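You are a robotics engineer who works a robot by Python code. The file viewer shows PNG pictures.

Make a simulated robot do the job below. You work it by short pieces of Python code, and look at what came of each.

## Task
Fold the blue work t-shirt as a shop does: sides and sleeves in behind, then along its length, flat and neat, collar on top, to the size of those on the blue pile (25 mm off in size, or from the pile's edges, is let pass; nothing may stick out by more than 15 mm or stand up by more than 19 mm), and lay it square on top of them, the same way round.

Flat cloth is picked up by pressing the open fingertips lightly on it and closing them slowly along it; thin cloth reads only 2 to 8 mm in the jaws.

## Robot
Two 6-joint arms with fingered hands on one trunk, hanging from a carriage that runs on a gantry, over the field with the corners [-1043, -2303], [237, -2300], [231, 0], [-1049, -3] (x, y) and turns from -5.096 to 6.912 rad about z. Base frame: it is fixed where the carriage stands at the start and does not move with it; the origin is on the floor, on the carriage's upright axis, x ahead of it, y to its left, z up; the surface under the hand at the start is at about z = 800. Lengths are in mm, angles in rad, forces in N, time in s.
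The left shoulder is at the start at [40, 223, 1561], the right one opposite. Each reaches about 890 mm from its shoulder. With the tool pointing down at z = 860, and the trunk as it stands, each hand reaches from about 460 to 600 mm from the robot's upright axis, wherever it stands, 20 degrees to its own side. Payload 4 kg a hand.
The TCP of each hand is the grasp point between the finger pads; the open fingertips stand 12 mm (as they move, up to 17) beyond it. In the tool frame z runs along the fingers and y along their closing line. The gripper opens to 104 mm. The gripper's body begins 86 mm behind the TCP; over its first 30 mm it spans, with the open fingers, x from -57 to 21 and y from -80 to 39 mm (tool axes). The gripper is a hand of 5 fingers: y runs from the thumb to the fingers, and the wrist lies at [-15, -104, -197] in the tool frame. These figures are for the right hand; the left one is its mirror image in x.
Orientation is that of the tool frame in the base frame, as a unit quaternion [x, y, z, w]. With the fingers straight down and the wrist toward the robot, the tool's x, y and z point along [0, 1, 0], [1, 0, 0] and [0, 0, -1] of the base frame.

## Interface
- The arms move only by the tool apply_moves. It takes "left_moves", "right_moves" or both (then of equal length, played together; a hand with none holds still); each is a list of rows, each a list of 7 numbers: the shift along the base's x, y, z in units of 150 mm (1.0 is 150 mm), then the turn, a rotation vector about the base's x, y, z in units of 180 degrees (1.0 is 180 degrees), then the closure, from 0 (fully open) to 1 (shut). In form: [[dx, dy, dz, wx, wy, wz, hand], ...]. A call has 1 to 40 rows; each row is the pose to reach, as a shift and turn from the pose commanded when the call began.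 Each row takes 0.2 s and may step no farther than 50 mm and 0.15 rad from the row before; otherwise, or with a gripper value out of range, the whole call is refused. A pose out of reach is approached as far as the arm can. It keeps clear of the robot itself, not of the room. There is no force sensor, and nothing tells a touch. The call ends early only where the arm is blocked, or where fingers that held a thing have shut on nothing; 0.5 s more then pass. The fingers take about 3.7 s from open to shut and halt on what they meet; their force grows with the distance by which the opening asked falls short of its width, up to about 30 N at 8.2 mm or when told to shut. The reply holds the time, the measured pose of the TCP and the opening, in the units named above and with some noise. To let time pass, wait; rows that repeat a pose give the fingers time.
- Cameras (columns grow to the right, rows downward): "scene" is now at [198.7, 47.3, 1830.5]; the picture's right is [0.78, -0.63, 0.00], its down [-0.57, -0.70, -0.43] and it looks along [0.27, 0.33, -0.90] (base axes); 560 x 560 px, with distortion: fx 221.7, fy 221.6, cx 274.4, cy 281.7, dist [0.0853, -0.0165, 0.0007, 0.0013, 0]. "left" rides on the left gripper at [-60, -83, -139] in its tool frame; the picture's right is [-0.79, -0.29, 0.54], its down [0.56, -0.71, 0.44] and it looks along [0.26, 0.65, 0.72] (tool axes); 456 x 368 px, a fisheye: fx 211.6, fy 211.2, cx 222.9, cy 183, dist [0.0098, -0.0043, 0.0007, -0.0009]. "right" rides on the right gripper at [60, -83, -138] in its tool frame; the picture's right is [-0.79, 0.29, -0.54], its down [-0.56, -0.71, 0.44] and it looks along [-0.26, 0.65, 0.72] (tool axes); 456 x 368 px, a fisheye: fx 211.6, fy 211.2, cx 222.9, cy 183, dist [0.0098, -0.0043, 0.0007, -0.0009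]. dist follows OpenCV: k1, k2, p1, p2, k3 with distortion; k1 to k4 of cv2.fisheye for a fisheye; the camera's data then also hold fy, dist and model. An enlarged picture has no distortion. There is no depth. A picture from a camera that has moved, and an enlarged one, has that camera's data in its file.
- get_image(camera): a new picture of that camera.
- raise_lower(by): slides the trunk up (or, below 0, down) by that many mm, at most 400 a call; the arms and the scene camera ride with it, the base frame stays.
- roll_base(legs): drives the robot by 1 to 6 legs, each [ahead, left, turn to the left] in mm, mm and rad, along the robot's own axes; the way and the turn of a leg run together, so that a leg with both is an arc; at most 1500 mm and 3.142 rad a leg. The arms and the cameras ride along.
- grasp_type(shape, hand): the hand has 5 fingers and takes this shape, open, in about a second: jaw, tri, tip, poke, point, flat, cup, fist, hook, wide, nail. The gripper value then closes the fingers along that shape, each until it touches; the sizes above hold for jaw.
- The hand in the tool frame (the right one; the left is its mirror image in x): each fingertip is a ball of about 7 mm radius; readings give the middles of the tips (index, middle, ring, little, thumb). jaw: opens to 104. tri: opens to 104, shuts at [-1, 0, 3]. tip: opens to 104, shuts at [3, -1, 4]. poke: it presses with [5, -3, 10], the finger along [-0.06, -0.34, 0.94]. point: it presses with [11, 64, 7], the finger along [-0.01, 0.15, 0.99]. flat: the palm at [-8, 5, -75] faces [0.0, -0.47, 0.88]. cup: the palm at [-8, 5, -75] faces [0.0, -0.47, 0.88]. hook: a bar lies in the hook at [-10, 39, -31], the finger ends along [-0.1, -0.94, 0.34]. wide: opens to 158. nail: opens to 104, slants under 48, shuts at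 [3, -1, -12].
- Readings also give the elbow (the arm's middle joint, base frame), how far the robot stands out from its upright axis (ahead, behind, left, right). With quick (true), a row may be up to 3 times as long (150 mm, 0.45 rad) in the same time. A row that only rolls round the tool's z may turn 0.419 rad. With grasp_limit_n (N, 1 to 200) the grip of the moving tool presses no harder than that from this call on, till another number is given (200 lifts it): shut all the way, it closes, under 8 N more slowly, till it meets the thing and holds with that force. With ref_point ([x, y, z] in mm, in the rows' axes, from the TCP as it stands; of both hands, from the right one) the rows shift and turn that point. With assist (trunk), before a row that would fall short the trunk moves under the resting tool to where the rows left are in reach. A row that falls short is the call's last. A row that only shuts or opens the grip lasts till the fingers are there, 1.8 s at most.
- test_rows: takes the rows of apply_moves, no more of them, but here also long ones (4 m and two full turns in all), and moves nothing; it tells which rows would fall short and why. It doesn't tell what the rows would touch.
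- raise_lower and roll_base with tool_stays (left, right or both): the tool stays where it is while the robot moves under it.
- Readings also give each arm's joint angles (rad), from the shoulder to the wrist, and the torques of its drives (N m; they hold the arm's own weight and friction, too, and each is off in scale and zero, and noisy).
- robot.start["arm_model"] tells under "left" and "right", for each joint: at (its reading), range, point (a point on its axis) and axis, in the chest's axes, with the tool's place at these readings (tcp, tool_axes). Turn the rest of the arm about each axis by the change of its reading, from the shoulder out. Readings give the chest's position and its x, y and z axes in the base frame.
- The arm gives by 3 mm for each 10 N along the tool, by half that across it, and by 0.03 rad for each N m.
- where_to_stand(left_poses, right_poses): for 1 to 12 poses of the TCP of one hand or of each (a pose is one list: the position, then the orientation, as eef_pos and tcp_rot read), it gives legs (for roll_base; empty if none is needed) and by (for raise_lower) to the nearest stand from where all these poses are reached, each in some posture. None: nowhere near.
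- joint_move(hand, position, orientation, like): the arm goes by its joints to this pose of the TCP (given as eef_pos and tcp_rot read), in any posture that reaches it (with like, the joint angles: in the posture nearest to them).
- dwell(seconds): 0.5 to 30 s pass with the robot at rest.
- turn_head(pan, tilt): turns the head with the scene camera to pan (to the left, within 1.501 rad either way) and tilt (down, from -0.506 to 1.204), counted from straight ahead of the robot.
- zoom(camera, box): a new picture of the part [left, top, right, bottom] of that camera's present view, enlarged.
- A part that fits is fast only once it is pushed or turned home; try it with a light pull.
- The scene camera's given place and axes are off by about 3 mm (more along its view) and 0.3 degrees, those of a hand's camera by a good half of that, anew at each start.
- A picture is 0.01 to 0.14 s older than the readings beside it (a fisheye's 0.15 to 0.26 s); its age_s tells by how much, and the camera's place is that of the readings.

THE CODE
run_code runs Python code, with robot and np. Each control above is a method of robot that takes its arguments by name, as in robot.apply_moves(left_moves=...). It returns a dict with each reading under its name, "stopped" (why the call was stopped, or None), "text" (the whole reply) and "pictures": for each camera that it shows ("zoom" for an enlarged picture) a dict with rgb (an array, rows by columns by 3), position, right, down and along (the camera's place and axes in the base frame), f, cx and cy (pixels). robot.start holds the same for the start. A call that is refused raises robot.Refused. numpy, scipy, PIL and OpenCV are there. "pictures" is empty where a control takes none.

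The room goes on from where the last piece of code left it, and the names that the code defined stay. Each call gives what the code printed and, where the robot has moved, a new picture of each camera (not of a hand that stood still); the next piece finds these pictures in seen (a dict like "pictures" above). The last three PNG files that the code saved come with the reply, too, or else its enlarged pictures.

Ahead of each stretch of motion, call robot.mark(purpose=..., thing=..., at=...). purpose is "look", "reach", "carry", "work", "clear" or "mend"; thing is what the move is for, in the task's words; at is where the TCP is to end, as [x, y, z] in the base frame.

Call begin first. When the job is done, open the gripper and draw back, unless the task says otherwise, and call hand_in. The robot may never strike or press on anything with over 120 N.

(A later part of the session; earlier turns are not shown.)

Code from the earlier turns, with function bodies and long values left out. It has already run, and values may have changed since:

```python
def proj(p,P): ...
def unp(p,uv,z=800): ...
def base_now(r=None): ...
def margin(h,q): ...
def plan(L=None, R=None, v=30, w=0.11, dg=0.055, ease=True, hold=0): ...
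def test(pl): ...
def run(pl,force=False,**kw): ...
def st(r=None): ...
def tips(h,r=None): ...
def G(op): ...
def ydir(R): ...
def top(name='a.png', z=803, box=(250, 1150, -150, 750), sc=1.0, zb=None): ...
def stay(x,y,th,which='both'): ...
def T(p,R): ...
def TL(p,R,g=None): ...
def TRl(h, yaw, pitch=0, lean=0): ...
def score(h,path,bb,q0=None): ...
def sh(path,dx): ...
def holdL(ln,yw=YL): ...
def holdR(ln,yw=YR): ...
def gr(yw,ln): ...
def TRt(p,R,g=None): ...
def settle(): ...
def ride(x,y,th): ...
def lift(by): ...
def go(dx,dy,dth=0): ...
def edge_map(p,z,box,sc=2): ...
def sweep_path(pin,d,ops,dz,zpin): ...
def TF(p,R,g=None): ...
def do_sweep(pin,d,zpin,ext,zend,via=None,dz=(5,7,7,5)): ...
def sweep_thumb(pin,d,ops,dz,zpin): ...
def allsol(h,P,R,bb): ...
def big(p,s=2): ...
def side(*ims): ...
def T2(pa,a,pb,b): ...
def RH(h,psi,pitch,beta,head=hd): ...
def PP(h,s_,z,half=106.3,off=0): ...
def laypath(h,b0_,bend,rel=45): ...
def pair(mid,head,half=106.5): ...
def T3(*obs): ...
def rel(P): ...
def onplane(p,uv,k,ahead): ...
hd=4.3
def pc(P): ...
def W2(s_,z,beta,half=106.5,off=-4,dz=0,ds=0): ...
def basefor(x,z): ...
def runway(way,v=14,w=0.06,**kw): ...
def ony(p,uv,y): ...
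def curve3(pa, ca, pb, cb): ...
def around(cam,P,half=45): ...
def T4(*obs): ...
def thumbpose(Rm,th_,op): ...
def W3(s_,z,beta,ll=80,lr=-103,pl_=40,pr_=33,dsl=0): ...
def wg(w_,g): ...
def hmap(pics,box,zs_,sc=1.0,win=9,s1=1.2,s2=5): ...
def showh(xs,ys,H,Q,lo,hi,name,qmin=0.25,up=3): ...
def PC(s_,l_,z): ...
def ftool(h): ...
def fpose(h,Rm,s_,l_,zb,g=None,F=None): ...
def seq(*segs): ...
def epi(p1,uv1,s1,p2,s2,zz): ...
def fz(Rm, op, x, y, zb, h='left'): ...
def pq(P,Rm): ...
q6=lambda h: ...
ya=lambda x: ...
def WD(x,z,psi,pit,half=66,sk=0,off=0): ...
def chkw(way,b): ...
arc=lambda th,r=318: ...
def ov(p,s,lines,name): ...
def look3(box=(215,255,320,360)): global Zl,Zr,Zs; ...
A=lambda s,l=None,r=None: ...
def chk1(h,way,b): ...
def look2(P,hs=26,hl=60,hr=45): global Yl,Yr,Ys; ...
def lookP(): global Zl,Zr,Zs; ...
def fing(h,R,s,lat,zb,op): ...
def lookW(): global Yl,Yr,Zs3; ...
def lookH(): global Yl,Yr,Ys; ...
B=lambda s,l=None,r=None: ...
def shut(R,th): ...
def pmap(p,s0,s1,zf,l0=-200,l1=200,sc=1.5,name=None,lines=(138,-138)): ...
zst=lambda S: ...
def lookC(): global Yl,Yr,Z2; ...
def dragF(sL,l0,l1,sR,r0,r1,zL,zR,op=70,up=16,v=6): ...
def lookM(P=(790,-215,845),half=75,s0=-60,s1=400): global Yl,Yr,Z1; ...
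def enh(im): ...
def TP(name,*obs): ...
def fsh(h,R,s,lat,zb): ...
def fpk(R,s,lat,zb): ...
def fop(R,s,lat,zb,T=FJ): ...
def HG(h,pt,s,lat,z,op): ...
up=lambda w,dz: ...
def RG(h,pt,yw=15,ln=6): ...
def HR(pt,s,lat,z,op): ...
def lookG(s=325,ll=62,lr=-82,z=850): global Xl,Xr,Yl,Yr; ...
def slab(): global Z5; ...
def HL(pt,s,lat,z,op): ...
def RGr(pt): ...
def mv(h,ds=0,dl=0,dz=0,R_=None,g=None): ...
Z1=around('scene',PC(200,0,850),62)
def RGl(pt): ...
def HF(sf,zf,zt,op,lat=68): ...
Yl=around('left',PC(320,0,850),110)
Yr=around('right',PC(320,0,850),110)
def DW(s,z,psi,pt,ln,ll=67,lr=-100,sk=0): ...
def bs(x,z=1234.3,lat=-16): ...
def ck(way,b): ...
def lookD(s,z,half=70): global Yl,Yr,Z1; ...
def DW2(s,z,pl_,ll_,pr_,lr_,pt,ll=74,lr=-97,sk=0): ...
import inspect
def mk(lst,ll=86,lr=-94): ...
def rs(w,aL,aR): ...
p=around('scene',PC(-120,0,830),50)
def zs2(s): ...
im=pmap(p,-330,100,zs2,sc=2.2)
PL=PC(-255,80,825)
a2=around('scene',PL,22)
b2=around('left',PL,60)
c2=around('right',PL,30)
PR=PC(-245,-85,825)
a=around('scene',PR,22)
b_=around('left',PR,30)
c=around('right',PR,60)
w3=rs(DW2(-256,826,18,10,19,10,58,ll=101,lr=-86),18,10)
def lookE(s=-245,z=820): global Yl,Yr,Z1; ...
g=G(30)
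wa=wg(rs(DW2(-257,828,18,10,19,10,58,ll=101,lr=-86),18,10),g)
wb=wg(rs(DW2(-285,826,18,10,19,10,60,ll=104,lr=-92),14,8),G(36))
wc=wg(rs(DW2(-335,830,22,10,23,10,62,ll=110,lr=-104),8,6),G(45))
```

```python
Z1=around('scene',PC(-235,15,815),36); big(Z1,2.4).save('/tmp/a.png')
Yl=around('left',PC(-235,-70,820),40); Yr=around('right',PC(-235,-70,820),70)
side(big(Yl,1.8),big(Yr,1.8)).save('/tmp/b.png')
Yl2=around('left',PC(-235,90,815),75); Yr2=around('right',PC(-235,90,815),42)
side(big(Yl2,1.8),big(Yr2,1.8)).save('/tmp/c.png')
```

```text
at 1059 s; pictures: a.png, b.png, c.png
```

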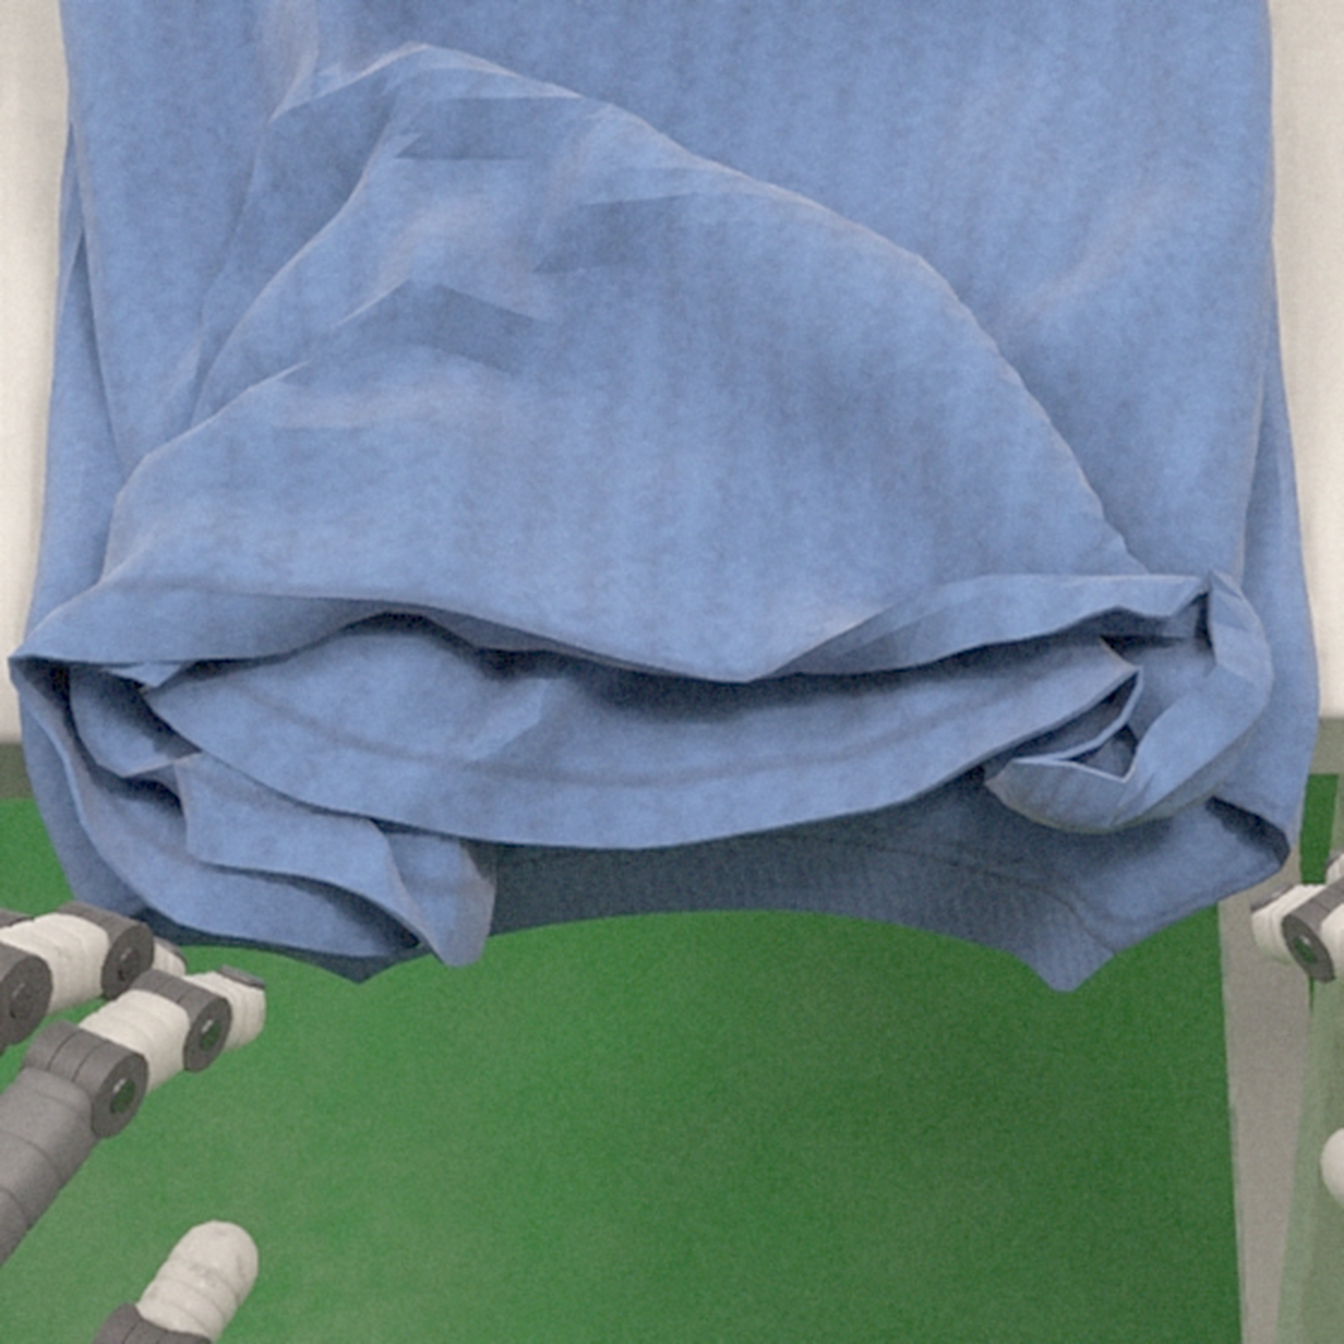

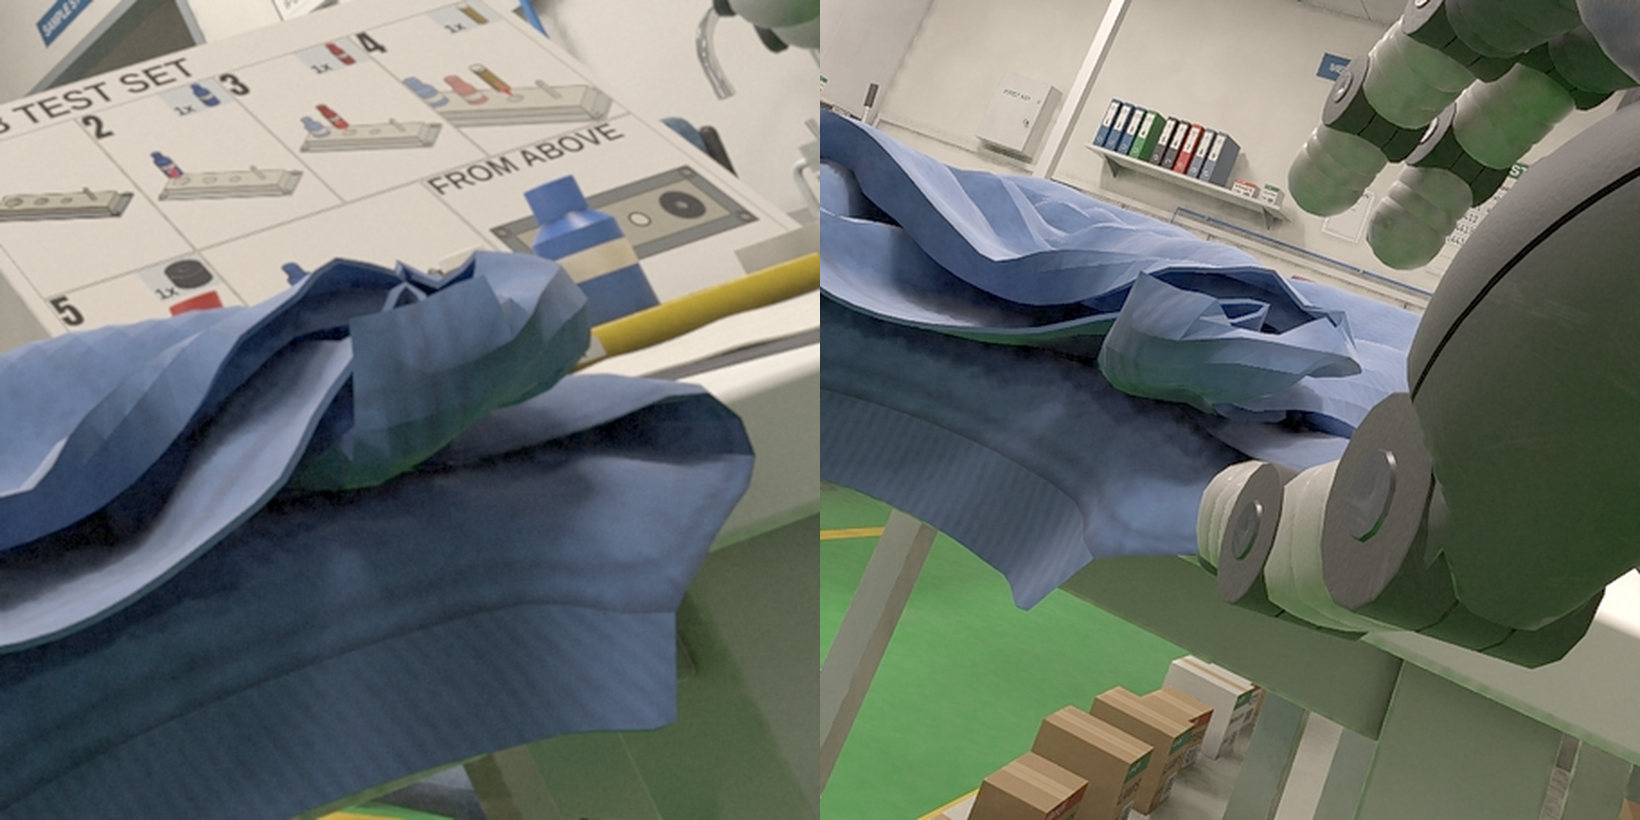

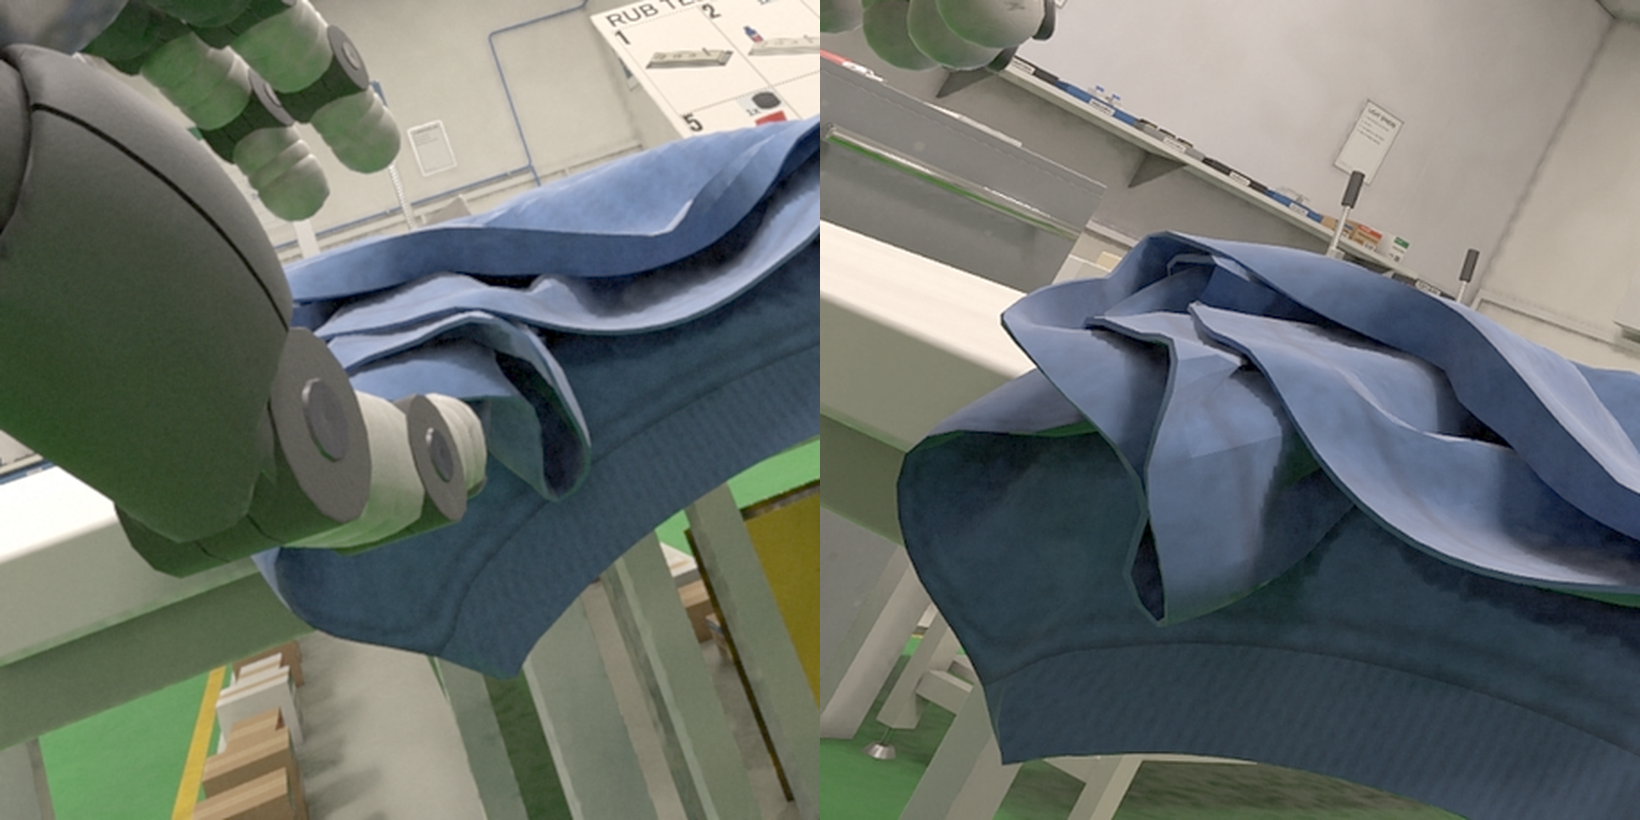

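```python
TP('L corner',(Z1,(12,658),2.4),(Yr2,(183,315),1.8))
TP('tail tip',(Z1,(455,965),2.4),(Yr2,(343,622),1.8),(Yl2,(555,498),1.8))
TP('L back corner',(Z1,(128,775),2.4),(Yr2,(268,320),1.8))
TP('L back pt',(Z1,(143,690),2.4),(Yr2,(375,305),1.8))
TP('front top',(Z1,(395,600),2.4),(Yl2,(455,228),1.8))
TP('front low',(Z1,(745,680),2.4),(Yl2,(660,235),1.8),(Yr,(165,262),1.8))
TP('R corner',(Z1,(1212,572),2.4),(Yl,(480,252),1.8),(Yr,(525,312),1.8))
TP('R flap tip',(Z1,(1005,760),2.4),(Yl,(352,320),1.8),(Yr,(320,272),1.8))
TP('R V',(Z1,(1130,778),2.4),(Yl,(485,280),1.8),(Yr,(385,335),1.8))
TP('R out',(Z1,(1270,680),2.4),(Yl,(588,325),1.8),(Yr,(540,372),1.8))
TP('R front top',(Z1,(1115,607),2.4),(Yl,(340,260),1.8),(Yr,(455,270),1.8))
TP('L shoulder',(Z1,(85,905),2.4),(Yr2,(85,500),1.8),(Yl2,(300,625),1.8))
TP('R shoulder',(Z1,(1288,860),2.4),(Yl,(752,455),1.8))
TP('R shoulder2',(Z1,(1212,798),2.4),(Yl,(690,395),1.8))
None
```

```text
L corner base [366.6 -84.7 812.7] pile [-226.2  157.7  812.7] e 45.6
tail tip base [ 333.5 -177.1  771.1] pile [-266.1   68.   771.1] e 6.6
L back corner base [ 347.2 -116.   815.1] pile [-247.9  127.9  815.1] e 14.5
L back pt base [ 362.2 -120.1  825.2] pile [-233.3  122.7  825.2] e 8.3
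front top base [ 370.5 -177.1  844.6] pile [-229.3   65.3  844.6] e 8.3
front low base [ 364.8 -237.2  821.6] pile [-239.4    5.8  821.6] e 7.5
R corner base [ 369.6 -334.9  840.6] pile [-242.   -92.   840.6] e 27.7
R flap tip base [ 338.7 -291.3  831.8] pile [-269.5  -46.2  831.8] e 4.7
R V base [ 335.8 -314.3  827.6] pile [-274.1  -68.9  827.6] e 14.4
R out base [ 358.9 -344.5  824. ] pile [-253.4 -100.8  824. ] e 19.1
R front top base [ 365.5 -312.8  844.4] pile [-244.4  -69.7  844.4] e 4.0
L shoulder base [ 343.  -103.7  768.2] pile [-251.2  140.5  768.2] e 14.8
R shoulder base [ 340.2 -348.5  791.3] pile [-272.3 -103.4  791.3] e 3.3
R shoulder2 base [ 341.3 -337.   805.7] pile [-270.4  -92.   805.7] e 27.8
at 1059 s; pictures: none, as the robot has not moved
```

```python
from PIL import ImageDraw
def rays(ps,sc,pts,pt,sc2,zs=(770,780,790,800,810,820,830,840,850)):
    im=big(pt,sc2); d=ImageDraw.Draw(im)
    for k,uv in enumerate(pts):
        col=['red','yellow','cyan','magenta','lime','orange','white'][k%7]
        Ps=[unp(ps,(uv[0]/sc,uv[1]/sc),z) for z in zs]
        Q=[np.array(proj(pt,P_)).ravel()*sc2 for P_ in Ps]
        d.line([tuple(q) for q in Q],fill=col)
        for z,q in zip(zs,Q):
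            d.ellipse([q[0]-2,q[1]-2,q[0]+2,q[1]+2],fill=col); d.text((q[0]+4,q[1]-5),str(z),fill=col)
    return im
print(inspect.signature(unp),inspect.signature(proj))
ptsL=[(12,658),(128,775),(143,690),(395,600),(85,905)]
ptsR=[(1212,572),(1005,760),(1130,778),(1270,680),(1138,675)]
side(rays(Z1,2.4,ptsL,Yl2,1.8),rays(Z1,2.4,ptsL,Yr2,1.8)).save('/tmp/a.png')
side(rays(Z1,2.4,ptsR,Yl,1.8),rays(Z1,2.4,ptsR,Yr,1.8)).save('/tmp/b.png')
```

```text
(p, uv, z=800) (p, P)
at 1059 s; pictures: a.png, b.png
```

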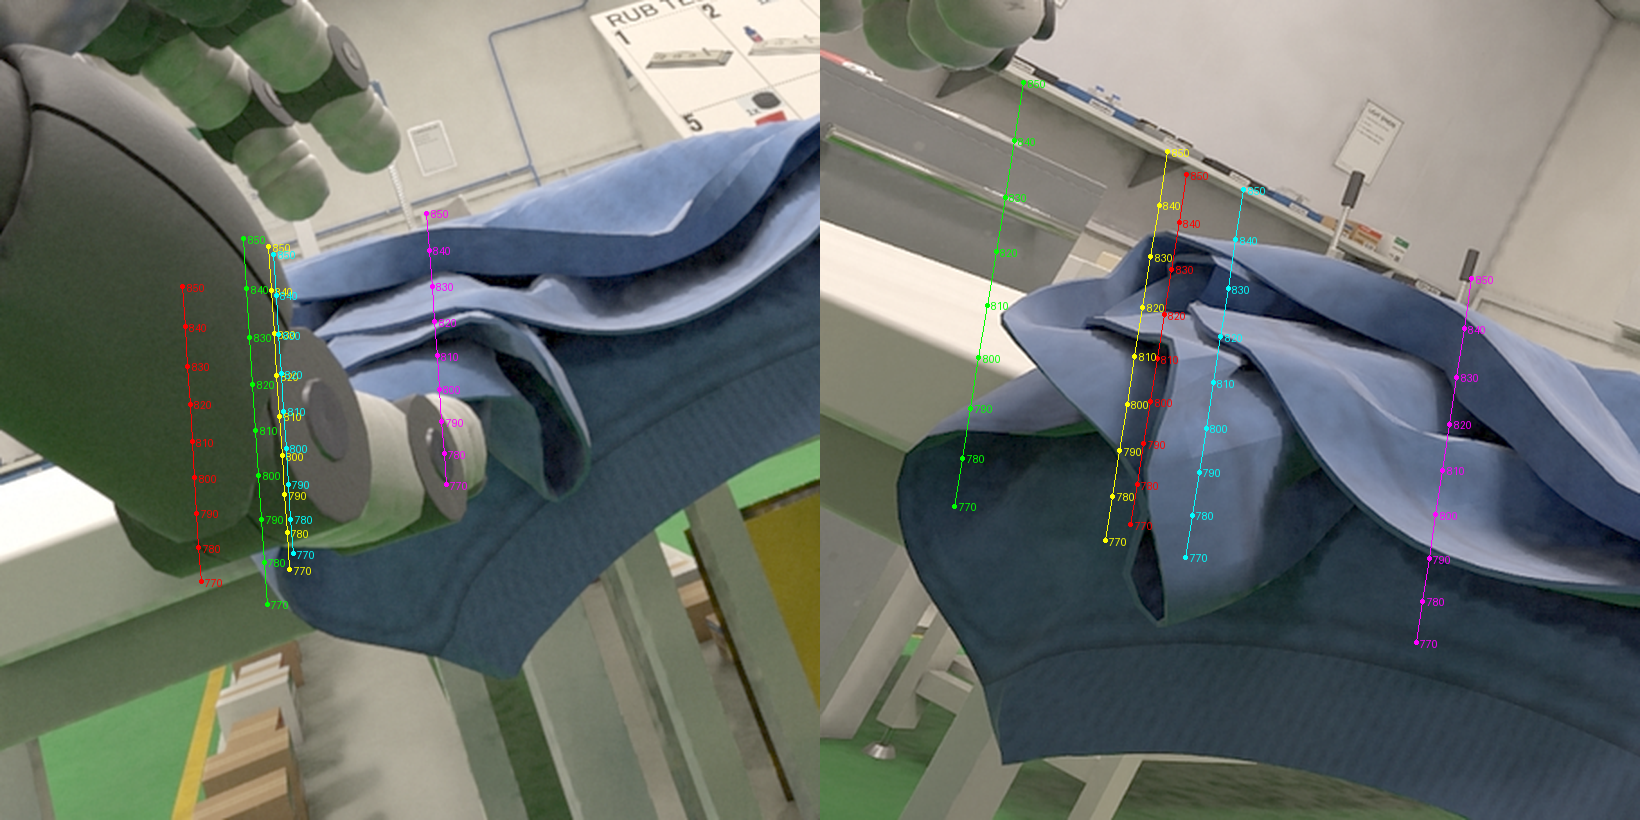

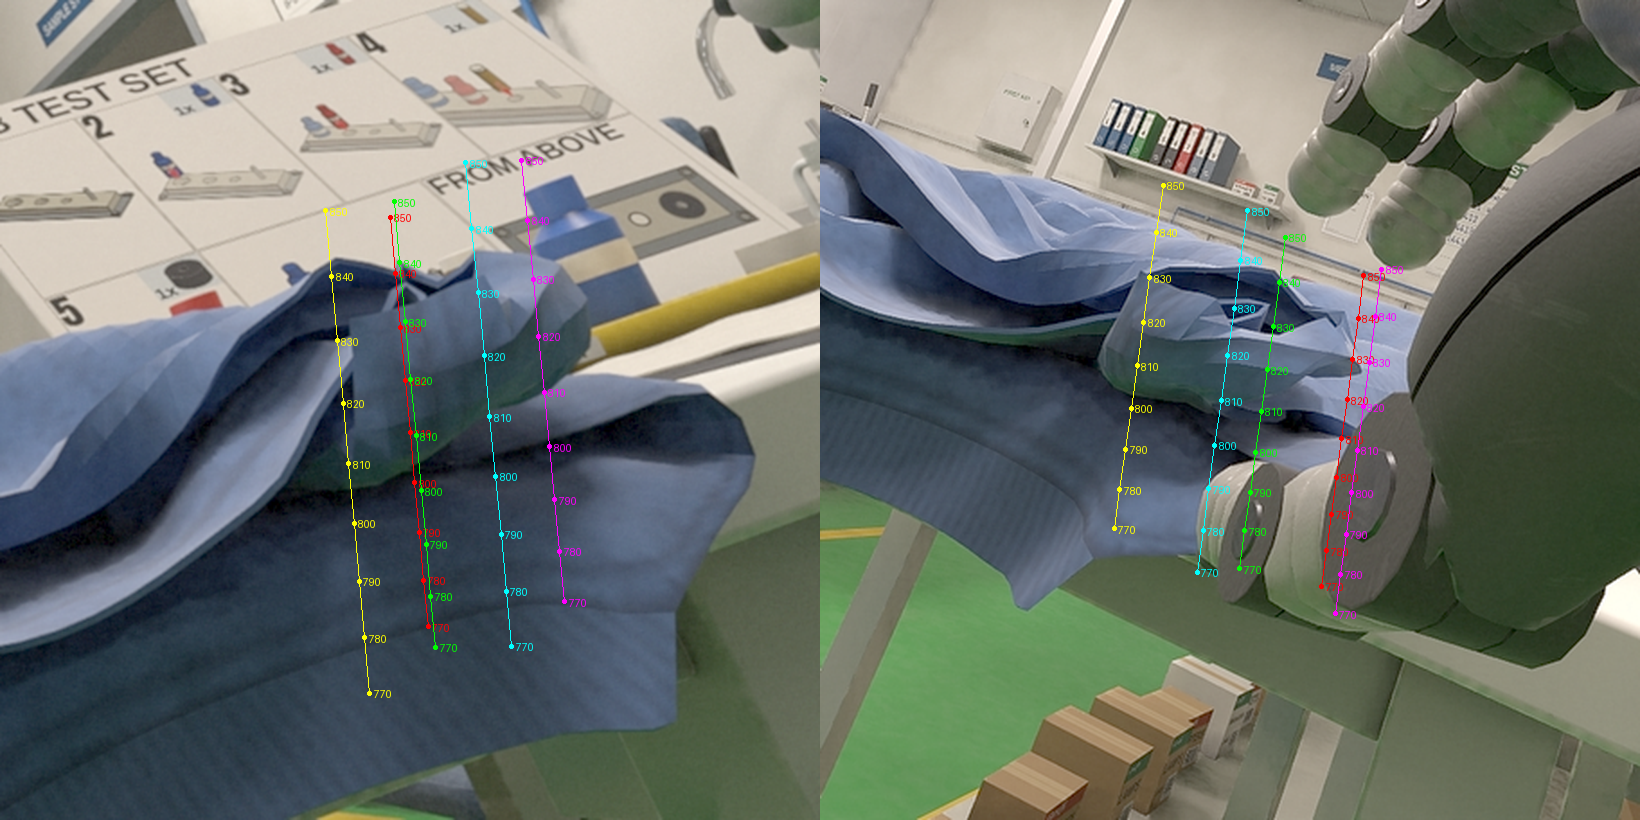

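```python
RL_=TRl('left',hd-18,32,8) if False else None
def HP(h,s,lat,z,psi,pt,ln=0,g=None):
    w=DW2(s,z,psi,ln,psi,ln,pt,ll=lat,lr=lat)
    i=0 if h=='left' else 1
    return (w[i][0],w[i][1],g)
L1=HP('left',-275,122,872,18,40,4,G(48)); R1=HP('right',-280,-92,874,18,40,4,G(42))
L2=HP('left',-236,128,856,18,32,4,G(48)); R2=HP('right',-244,-85,858,18,32,4,G(42))
L3=HP('left',-220,128,826,18,32,4,G(48)); R3=HP('right',-230,-83,828,18,32,4,G(42))
ck([(L1,R1),(L2,R2),(L3,R3)],base_now())
pl=plan(L=[L1,L2,L3],R=[R1,R2,R3],v=16,w=0.1); print(test(pl))
robot.mark(purpose='reach',thing='blue work t-shirt',at=list(L3[0]))
run(plan(L=[L1,L2],R=[R1,R2],v=18,w=0.11)); st()
def lookK(half=36):
    global Z1,Yl,Yr,Yl2,Yr2
    Z1=around('scene',PC(-225,15,815),half+6); big(Z1,2.2).save('/tmp/a.png')
    Yl=around('left',PC(-235,-80,825),40); Yr=around('right',PC(-235,-80,825),70)
    side(big(Yl,1.8),big(Yr,1.8)).save('/tmp/b.png')
    Yl2=around('left',PC(-230,120,825),70); Yr2=around('right',PC(-230,120,825),40)
    side(big(Yl2,1.8),big(Yr2,1.8)).save('/tmp/c.png')
lookK()
```

```text
left (-275,872) e0 q1 0.23 q2 -0.17 q4 1.69 q6 -0.69 | (-236,856) e0 q1 0.39 q2 -0.15 q4 1.49 q6 -0.76 | (-220,826) e0 q1 0.43 q2 -0.13 q4 1.34 q6 -0.66
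right (-280,874) e0 q1 0.22 q2 -0.28 q4 1.69 q6 -0.69 | (-244,858) e0 q1 0.37 q2 -0.28 q4 1.49 q6 -0.74 | (-230,828) e0 q1 0.40 q2 -0.25 q4 1.35 q6 -0.63
["right hand would fall short: row 5, 6, 7, 8, 9, 10, 11, 12 (row 5: the arm would meet the robot's body; short by 12.0 mm and 0.087 rad; another posture of the arm reaches the last pose; with assist the robot looks for a place from which the rows are in reach)"]
NOT RUN ["right hand would fall short: row 5, 6, 7, 8, 9 (row 5: the arm would meet the robot's body; short by 17.0 mm and 0.105 rad; another posture of the arm reaches the last pose; with assist the robot looks for a place from which the rows are in reach)"]
Traceback (most recent call last):
  File "code446", line 12, in <module>
    run(plan(L=[L1,L2],R=[R1,R2],v=18,w=0.11)); st()
    ~~~^^^^^^^^^^^^^^^^^^^^^^^^^^^^^^^^^^^^^^^
  File "code19", line 37, in run
    print('NOT RUN',t);raise RuntimeError('short')
                       ^^^^^^^^^^^^^^^^^^^^^^^^^^^
RuntimeError: short
at 1059 s; pictures: scene
```

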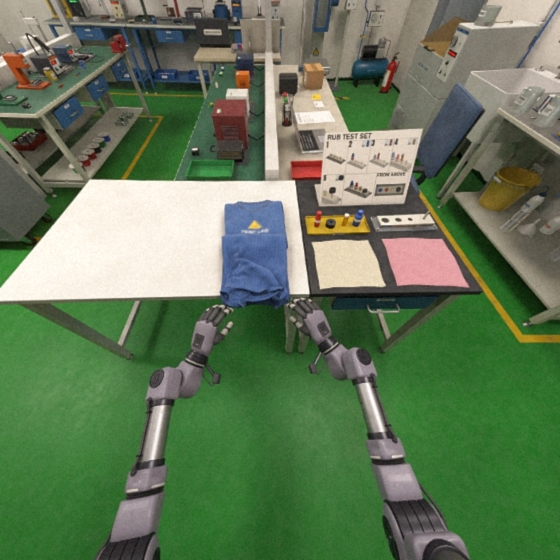

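```python
L1=HP('left',-275,122,872,20,42,8,G(48)); R1=HP('right',-280,-92,874,26,42,12,G(42))
L2=HP('left',-236,128,856,18,33,8,G(48)); R2=HP('right',-244,-85,858,24,33,12,G(42))
L3=HP('left',-220,128,826,18,33,8,G(48)); R3=HP('right',-230,-83,828,24,33,12,G(42))
L4=HP('left',-252,128,822,20,45,8,1); R4=HP('right',-258,-95,822,24,45,12,1)
ck([(L1,R1),(L2,R2),(L3,R3),(L4,R4)],base_now())
pl=plan(L=[L1,L2,L3,L4],R=[R1,R2,R3,R4],v=16,w=0.1,dg=0.2); print(test(pl))
run(plan(L=[L1,L2],R=[R1,R2],v=18,w=0.11)); st()
def lookK(half=36):
    global Z1,Yl,Yr,Yl2,Yr2
    Z1=around('scene',PC(-225,15,815),half+6); big(Z1,2.2).save('/tmp/a.png')
    Yl=around('left',PC(-235,-80,825),40); Yr=around('right',PC(-235,-80,825),70)
    side(big(Yl,1.8),big(Yr,1.8)).save('/tmp/b.png')
    Yl2=around('left',PC(-230,120,825),70); Yr2=around('right',PC(-230,120,825),40)
    side(big(Yl2,1.8),big(Yr2,1.8)).save('/tmp/c.png')
lookK()
```

```text
left (-275,872) e0 q1 0.24 q2 -0.10 q4 1.68 q6 -0.71 | (-236,856) e0 q1 0.39 q2 -0.11 q4 1.48 q6 -0.77 | (-220,826) e0 q1 0.44 q2 -0.09 q4 1.33 q6 -0.68 | (-252,822) e0 q1 0.29 q2 -0.03 q4 1.46 q6 -0.55
right (-280,874) e0 q1 0.28 q2 -0.09 q4 1.65 q6 -0.82 | (-244,858) e0 q1 0.42 q2 -0.14 q4 1.46 q6 -0.86 | (-230,828) e0 q1 0.46 q2 -0.13 q4 1.31 q6 -0.77 | (-258,822) e0 q1 0.31 q2 -0.05 q4 1.42 q6 -0.64
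['every row is in reach']
left pos [359.5, -114.8, 856.5] err [0.4 0.3 0.5] open 46.9 q [0.396, -0.106, 0.0, 1.48, 0.494, -0.771, -0.482] tq [19.48, -1.51, 0.07, 11.64, -0.34, 1.02, -0.05]
right pos [367.3, -327.8, 858.7] err [0.2 0.3 0.7] open 42.1 q [0.421, -0.141, 0.0, 1.457, 0.623, -0.853, -0.579] tq [12.92, -3.72, 0.35, 6.73, -0.17, 1.11, 0.14]
base [-3.1320e+02 -2.9790e+02  7.7000e-02  1.2343e+03] t 1061.5
at 1061 s; pictures: scene, right, left, a.png, b.png, c.png
```

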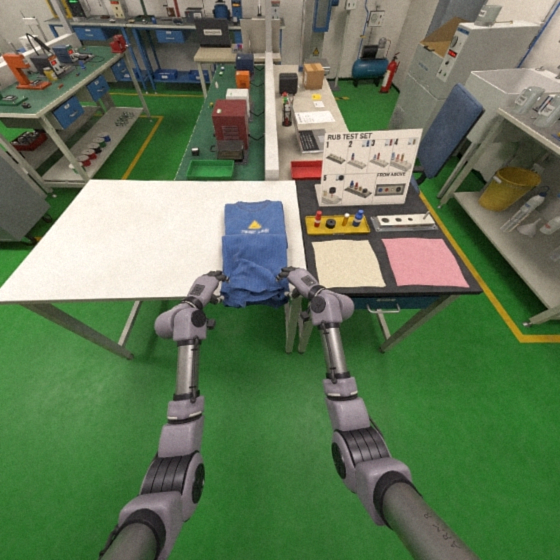

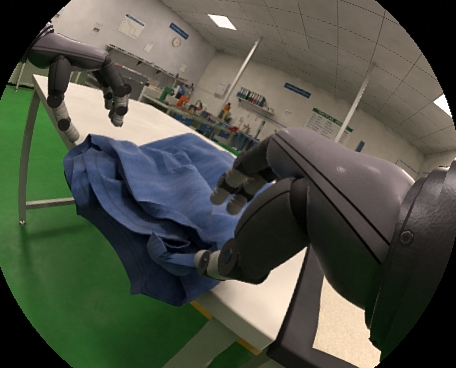

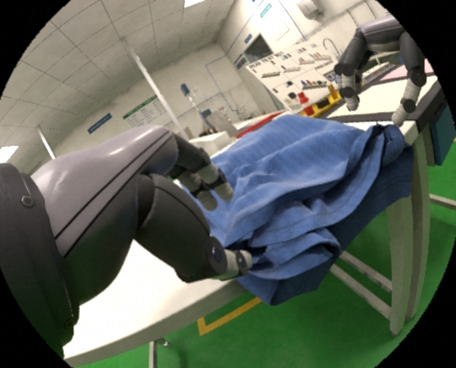

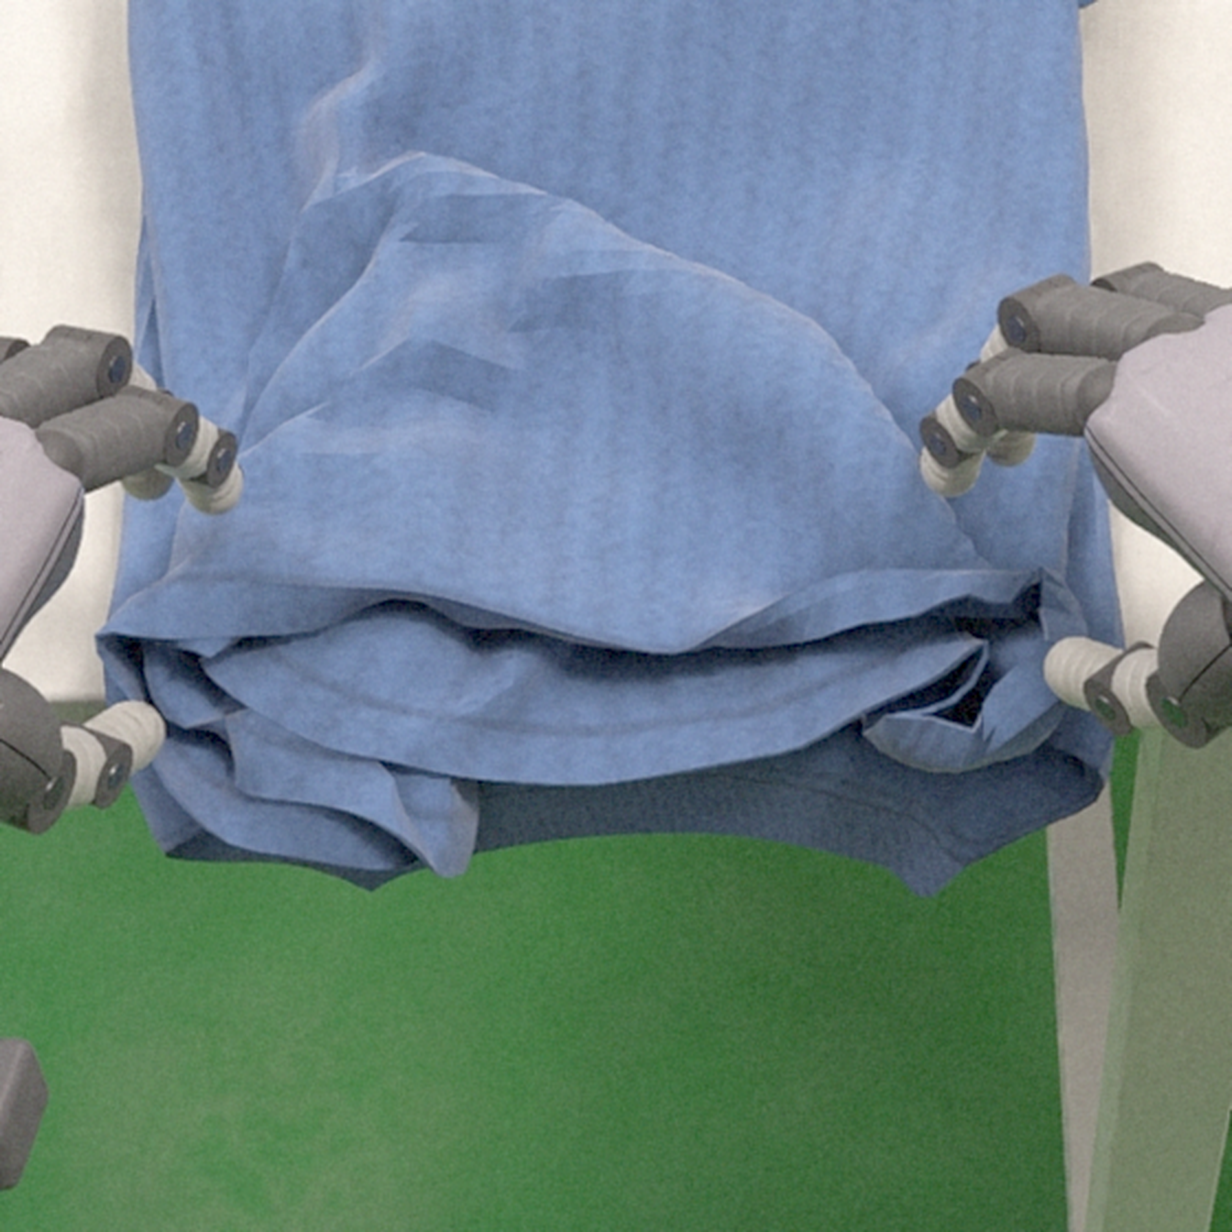

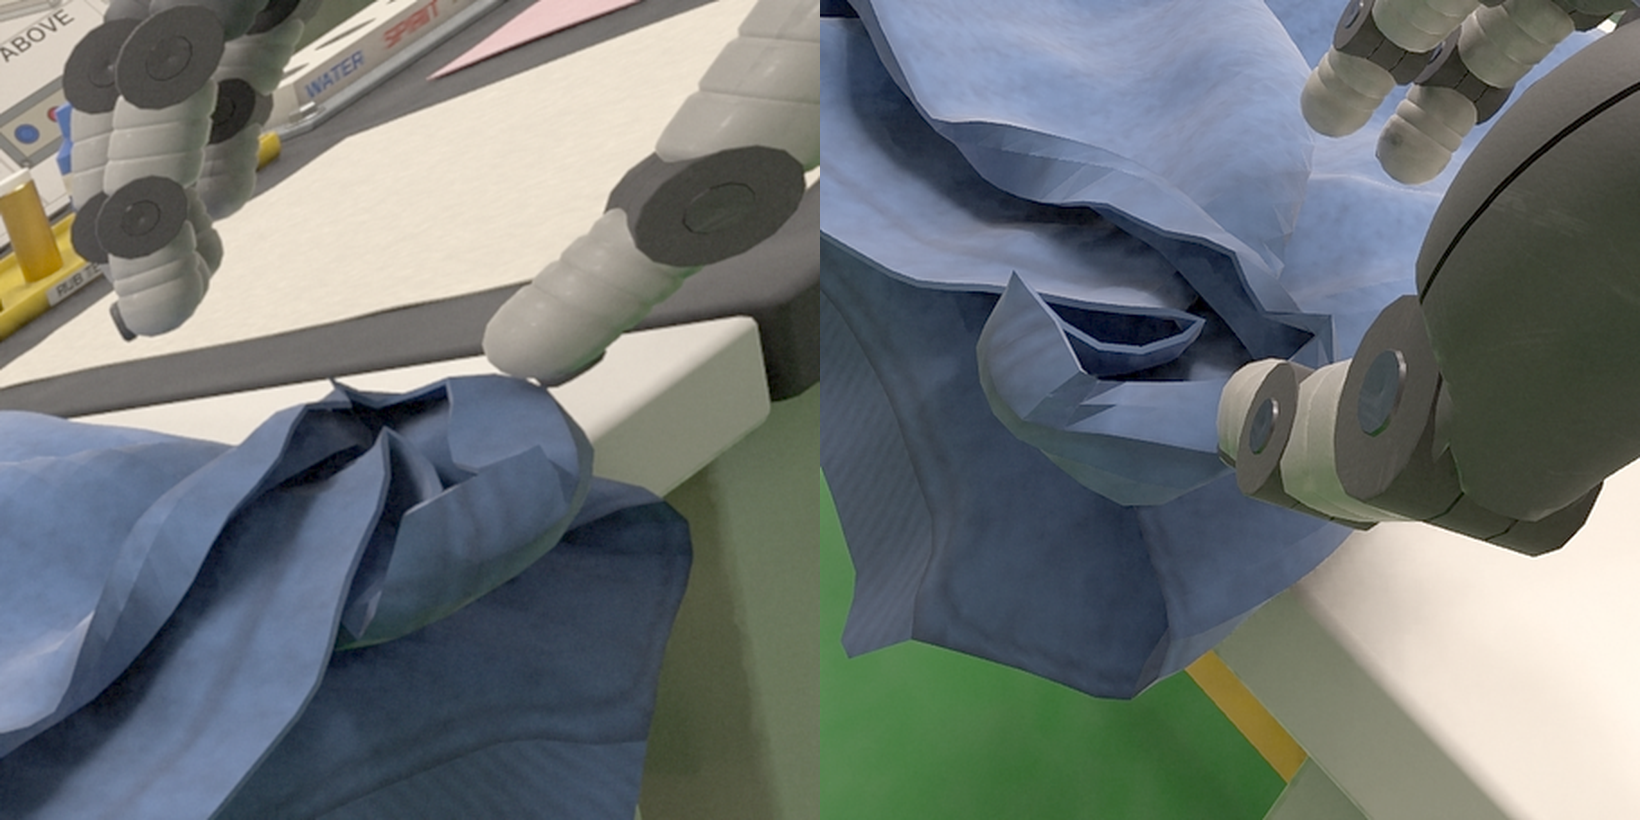

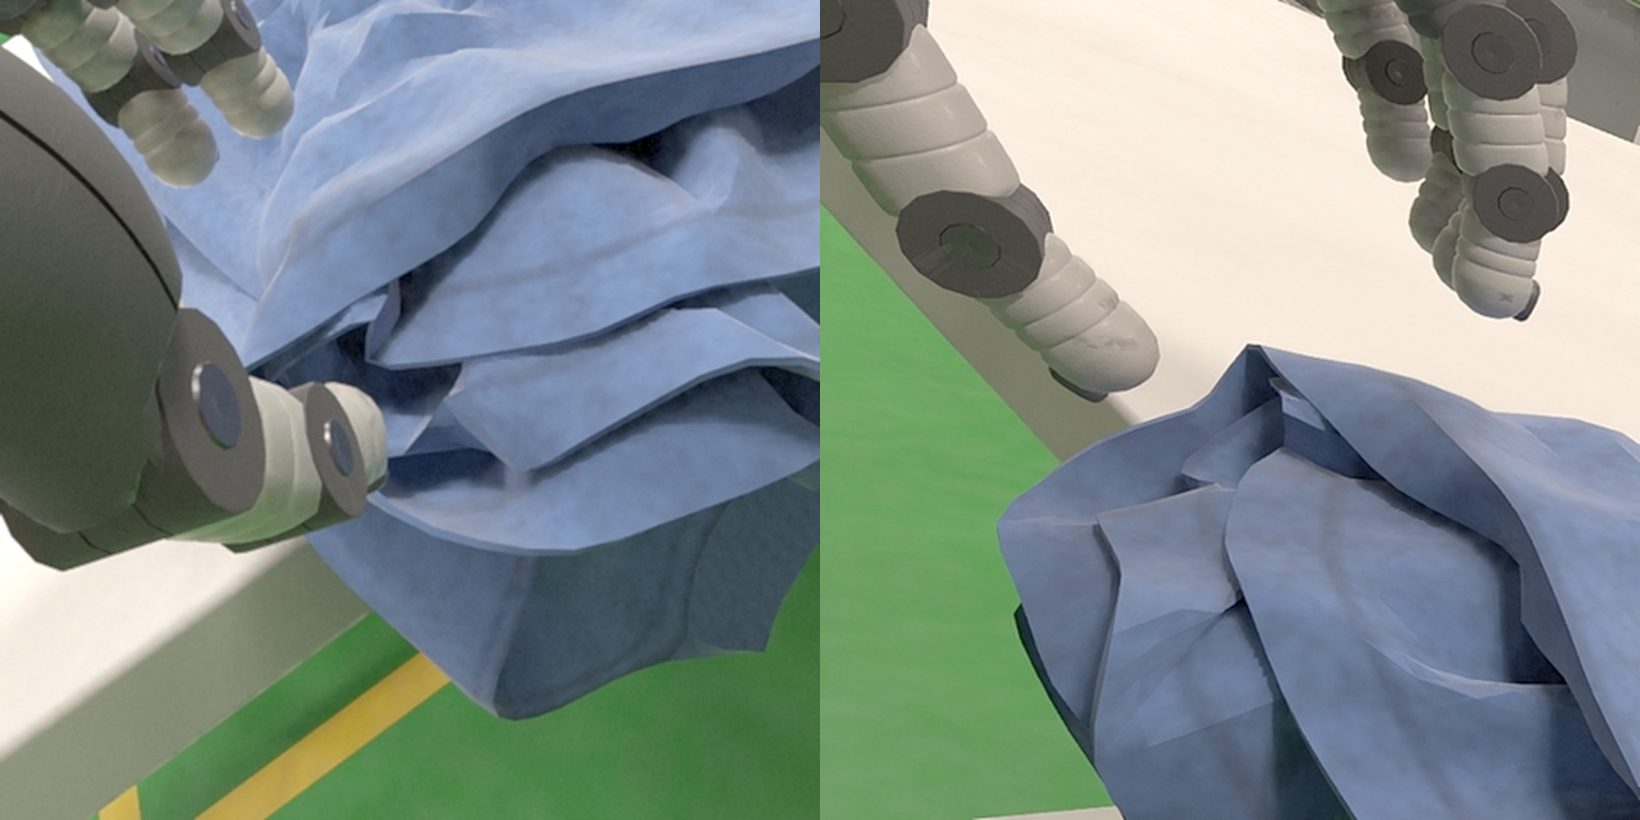

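```python
L25=HP('left',-226,127,842,18,33,8,G(48)); R25=HP('right',-230,-79,850,24,33,12,G(40))
L3=HP('left',-220,127,827,18,33,8,G(48)); R3=HP('right',-228,-79,830,24,33,12,G(38))
run(plan(L=[L25,L3],R=[R25,R3],v=9,w=0.06)); st(); lookK()
```

```text
left pos [375.8, -114.9, 827.5] err [ 0.7 -0.   0.5] open 46.9 q [0.44, -0.094, 0.0, 1.33, 0.565, -0.677, -0.56] tq [20.04, -1.75, -0.08, 12.44, -0.3, 0.99, -0.06]
right pos [383.8, -321.2, 831.3] err [ 1.2 -0.3  1.3] open 37.7 q [0.469, -0.134, 0.0, 1.302, 0.688, -0.764, -0.663] tq [13.52, -3.38, -0.31, 6.62, -0.17, 0.76, 0.2]
base [-3.1310e+02 -2.9800e+02  7.7000e-02  1.2343e+03] t 1063.2
at 1064 s; pictures: scene, right, left, a.png, b.png, c.png
```

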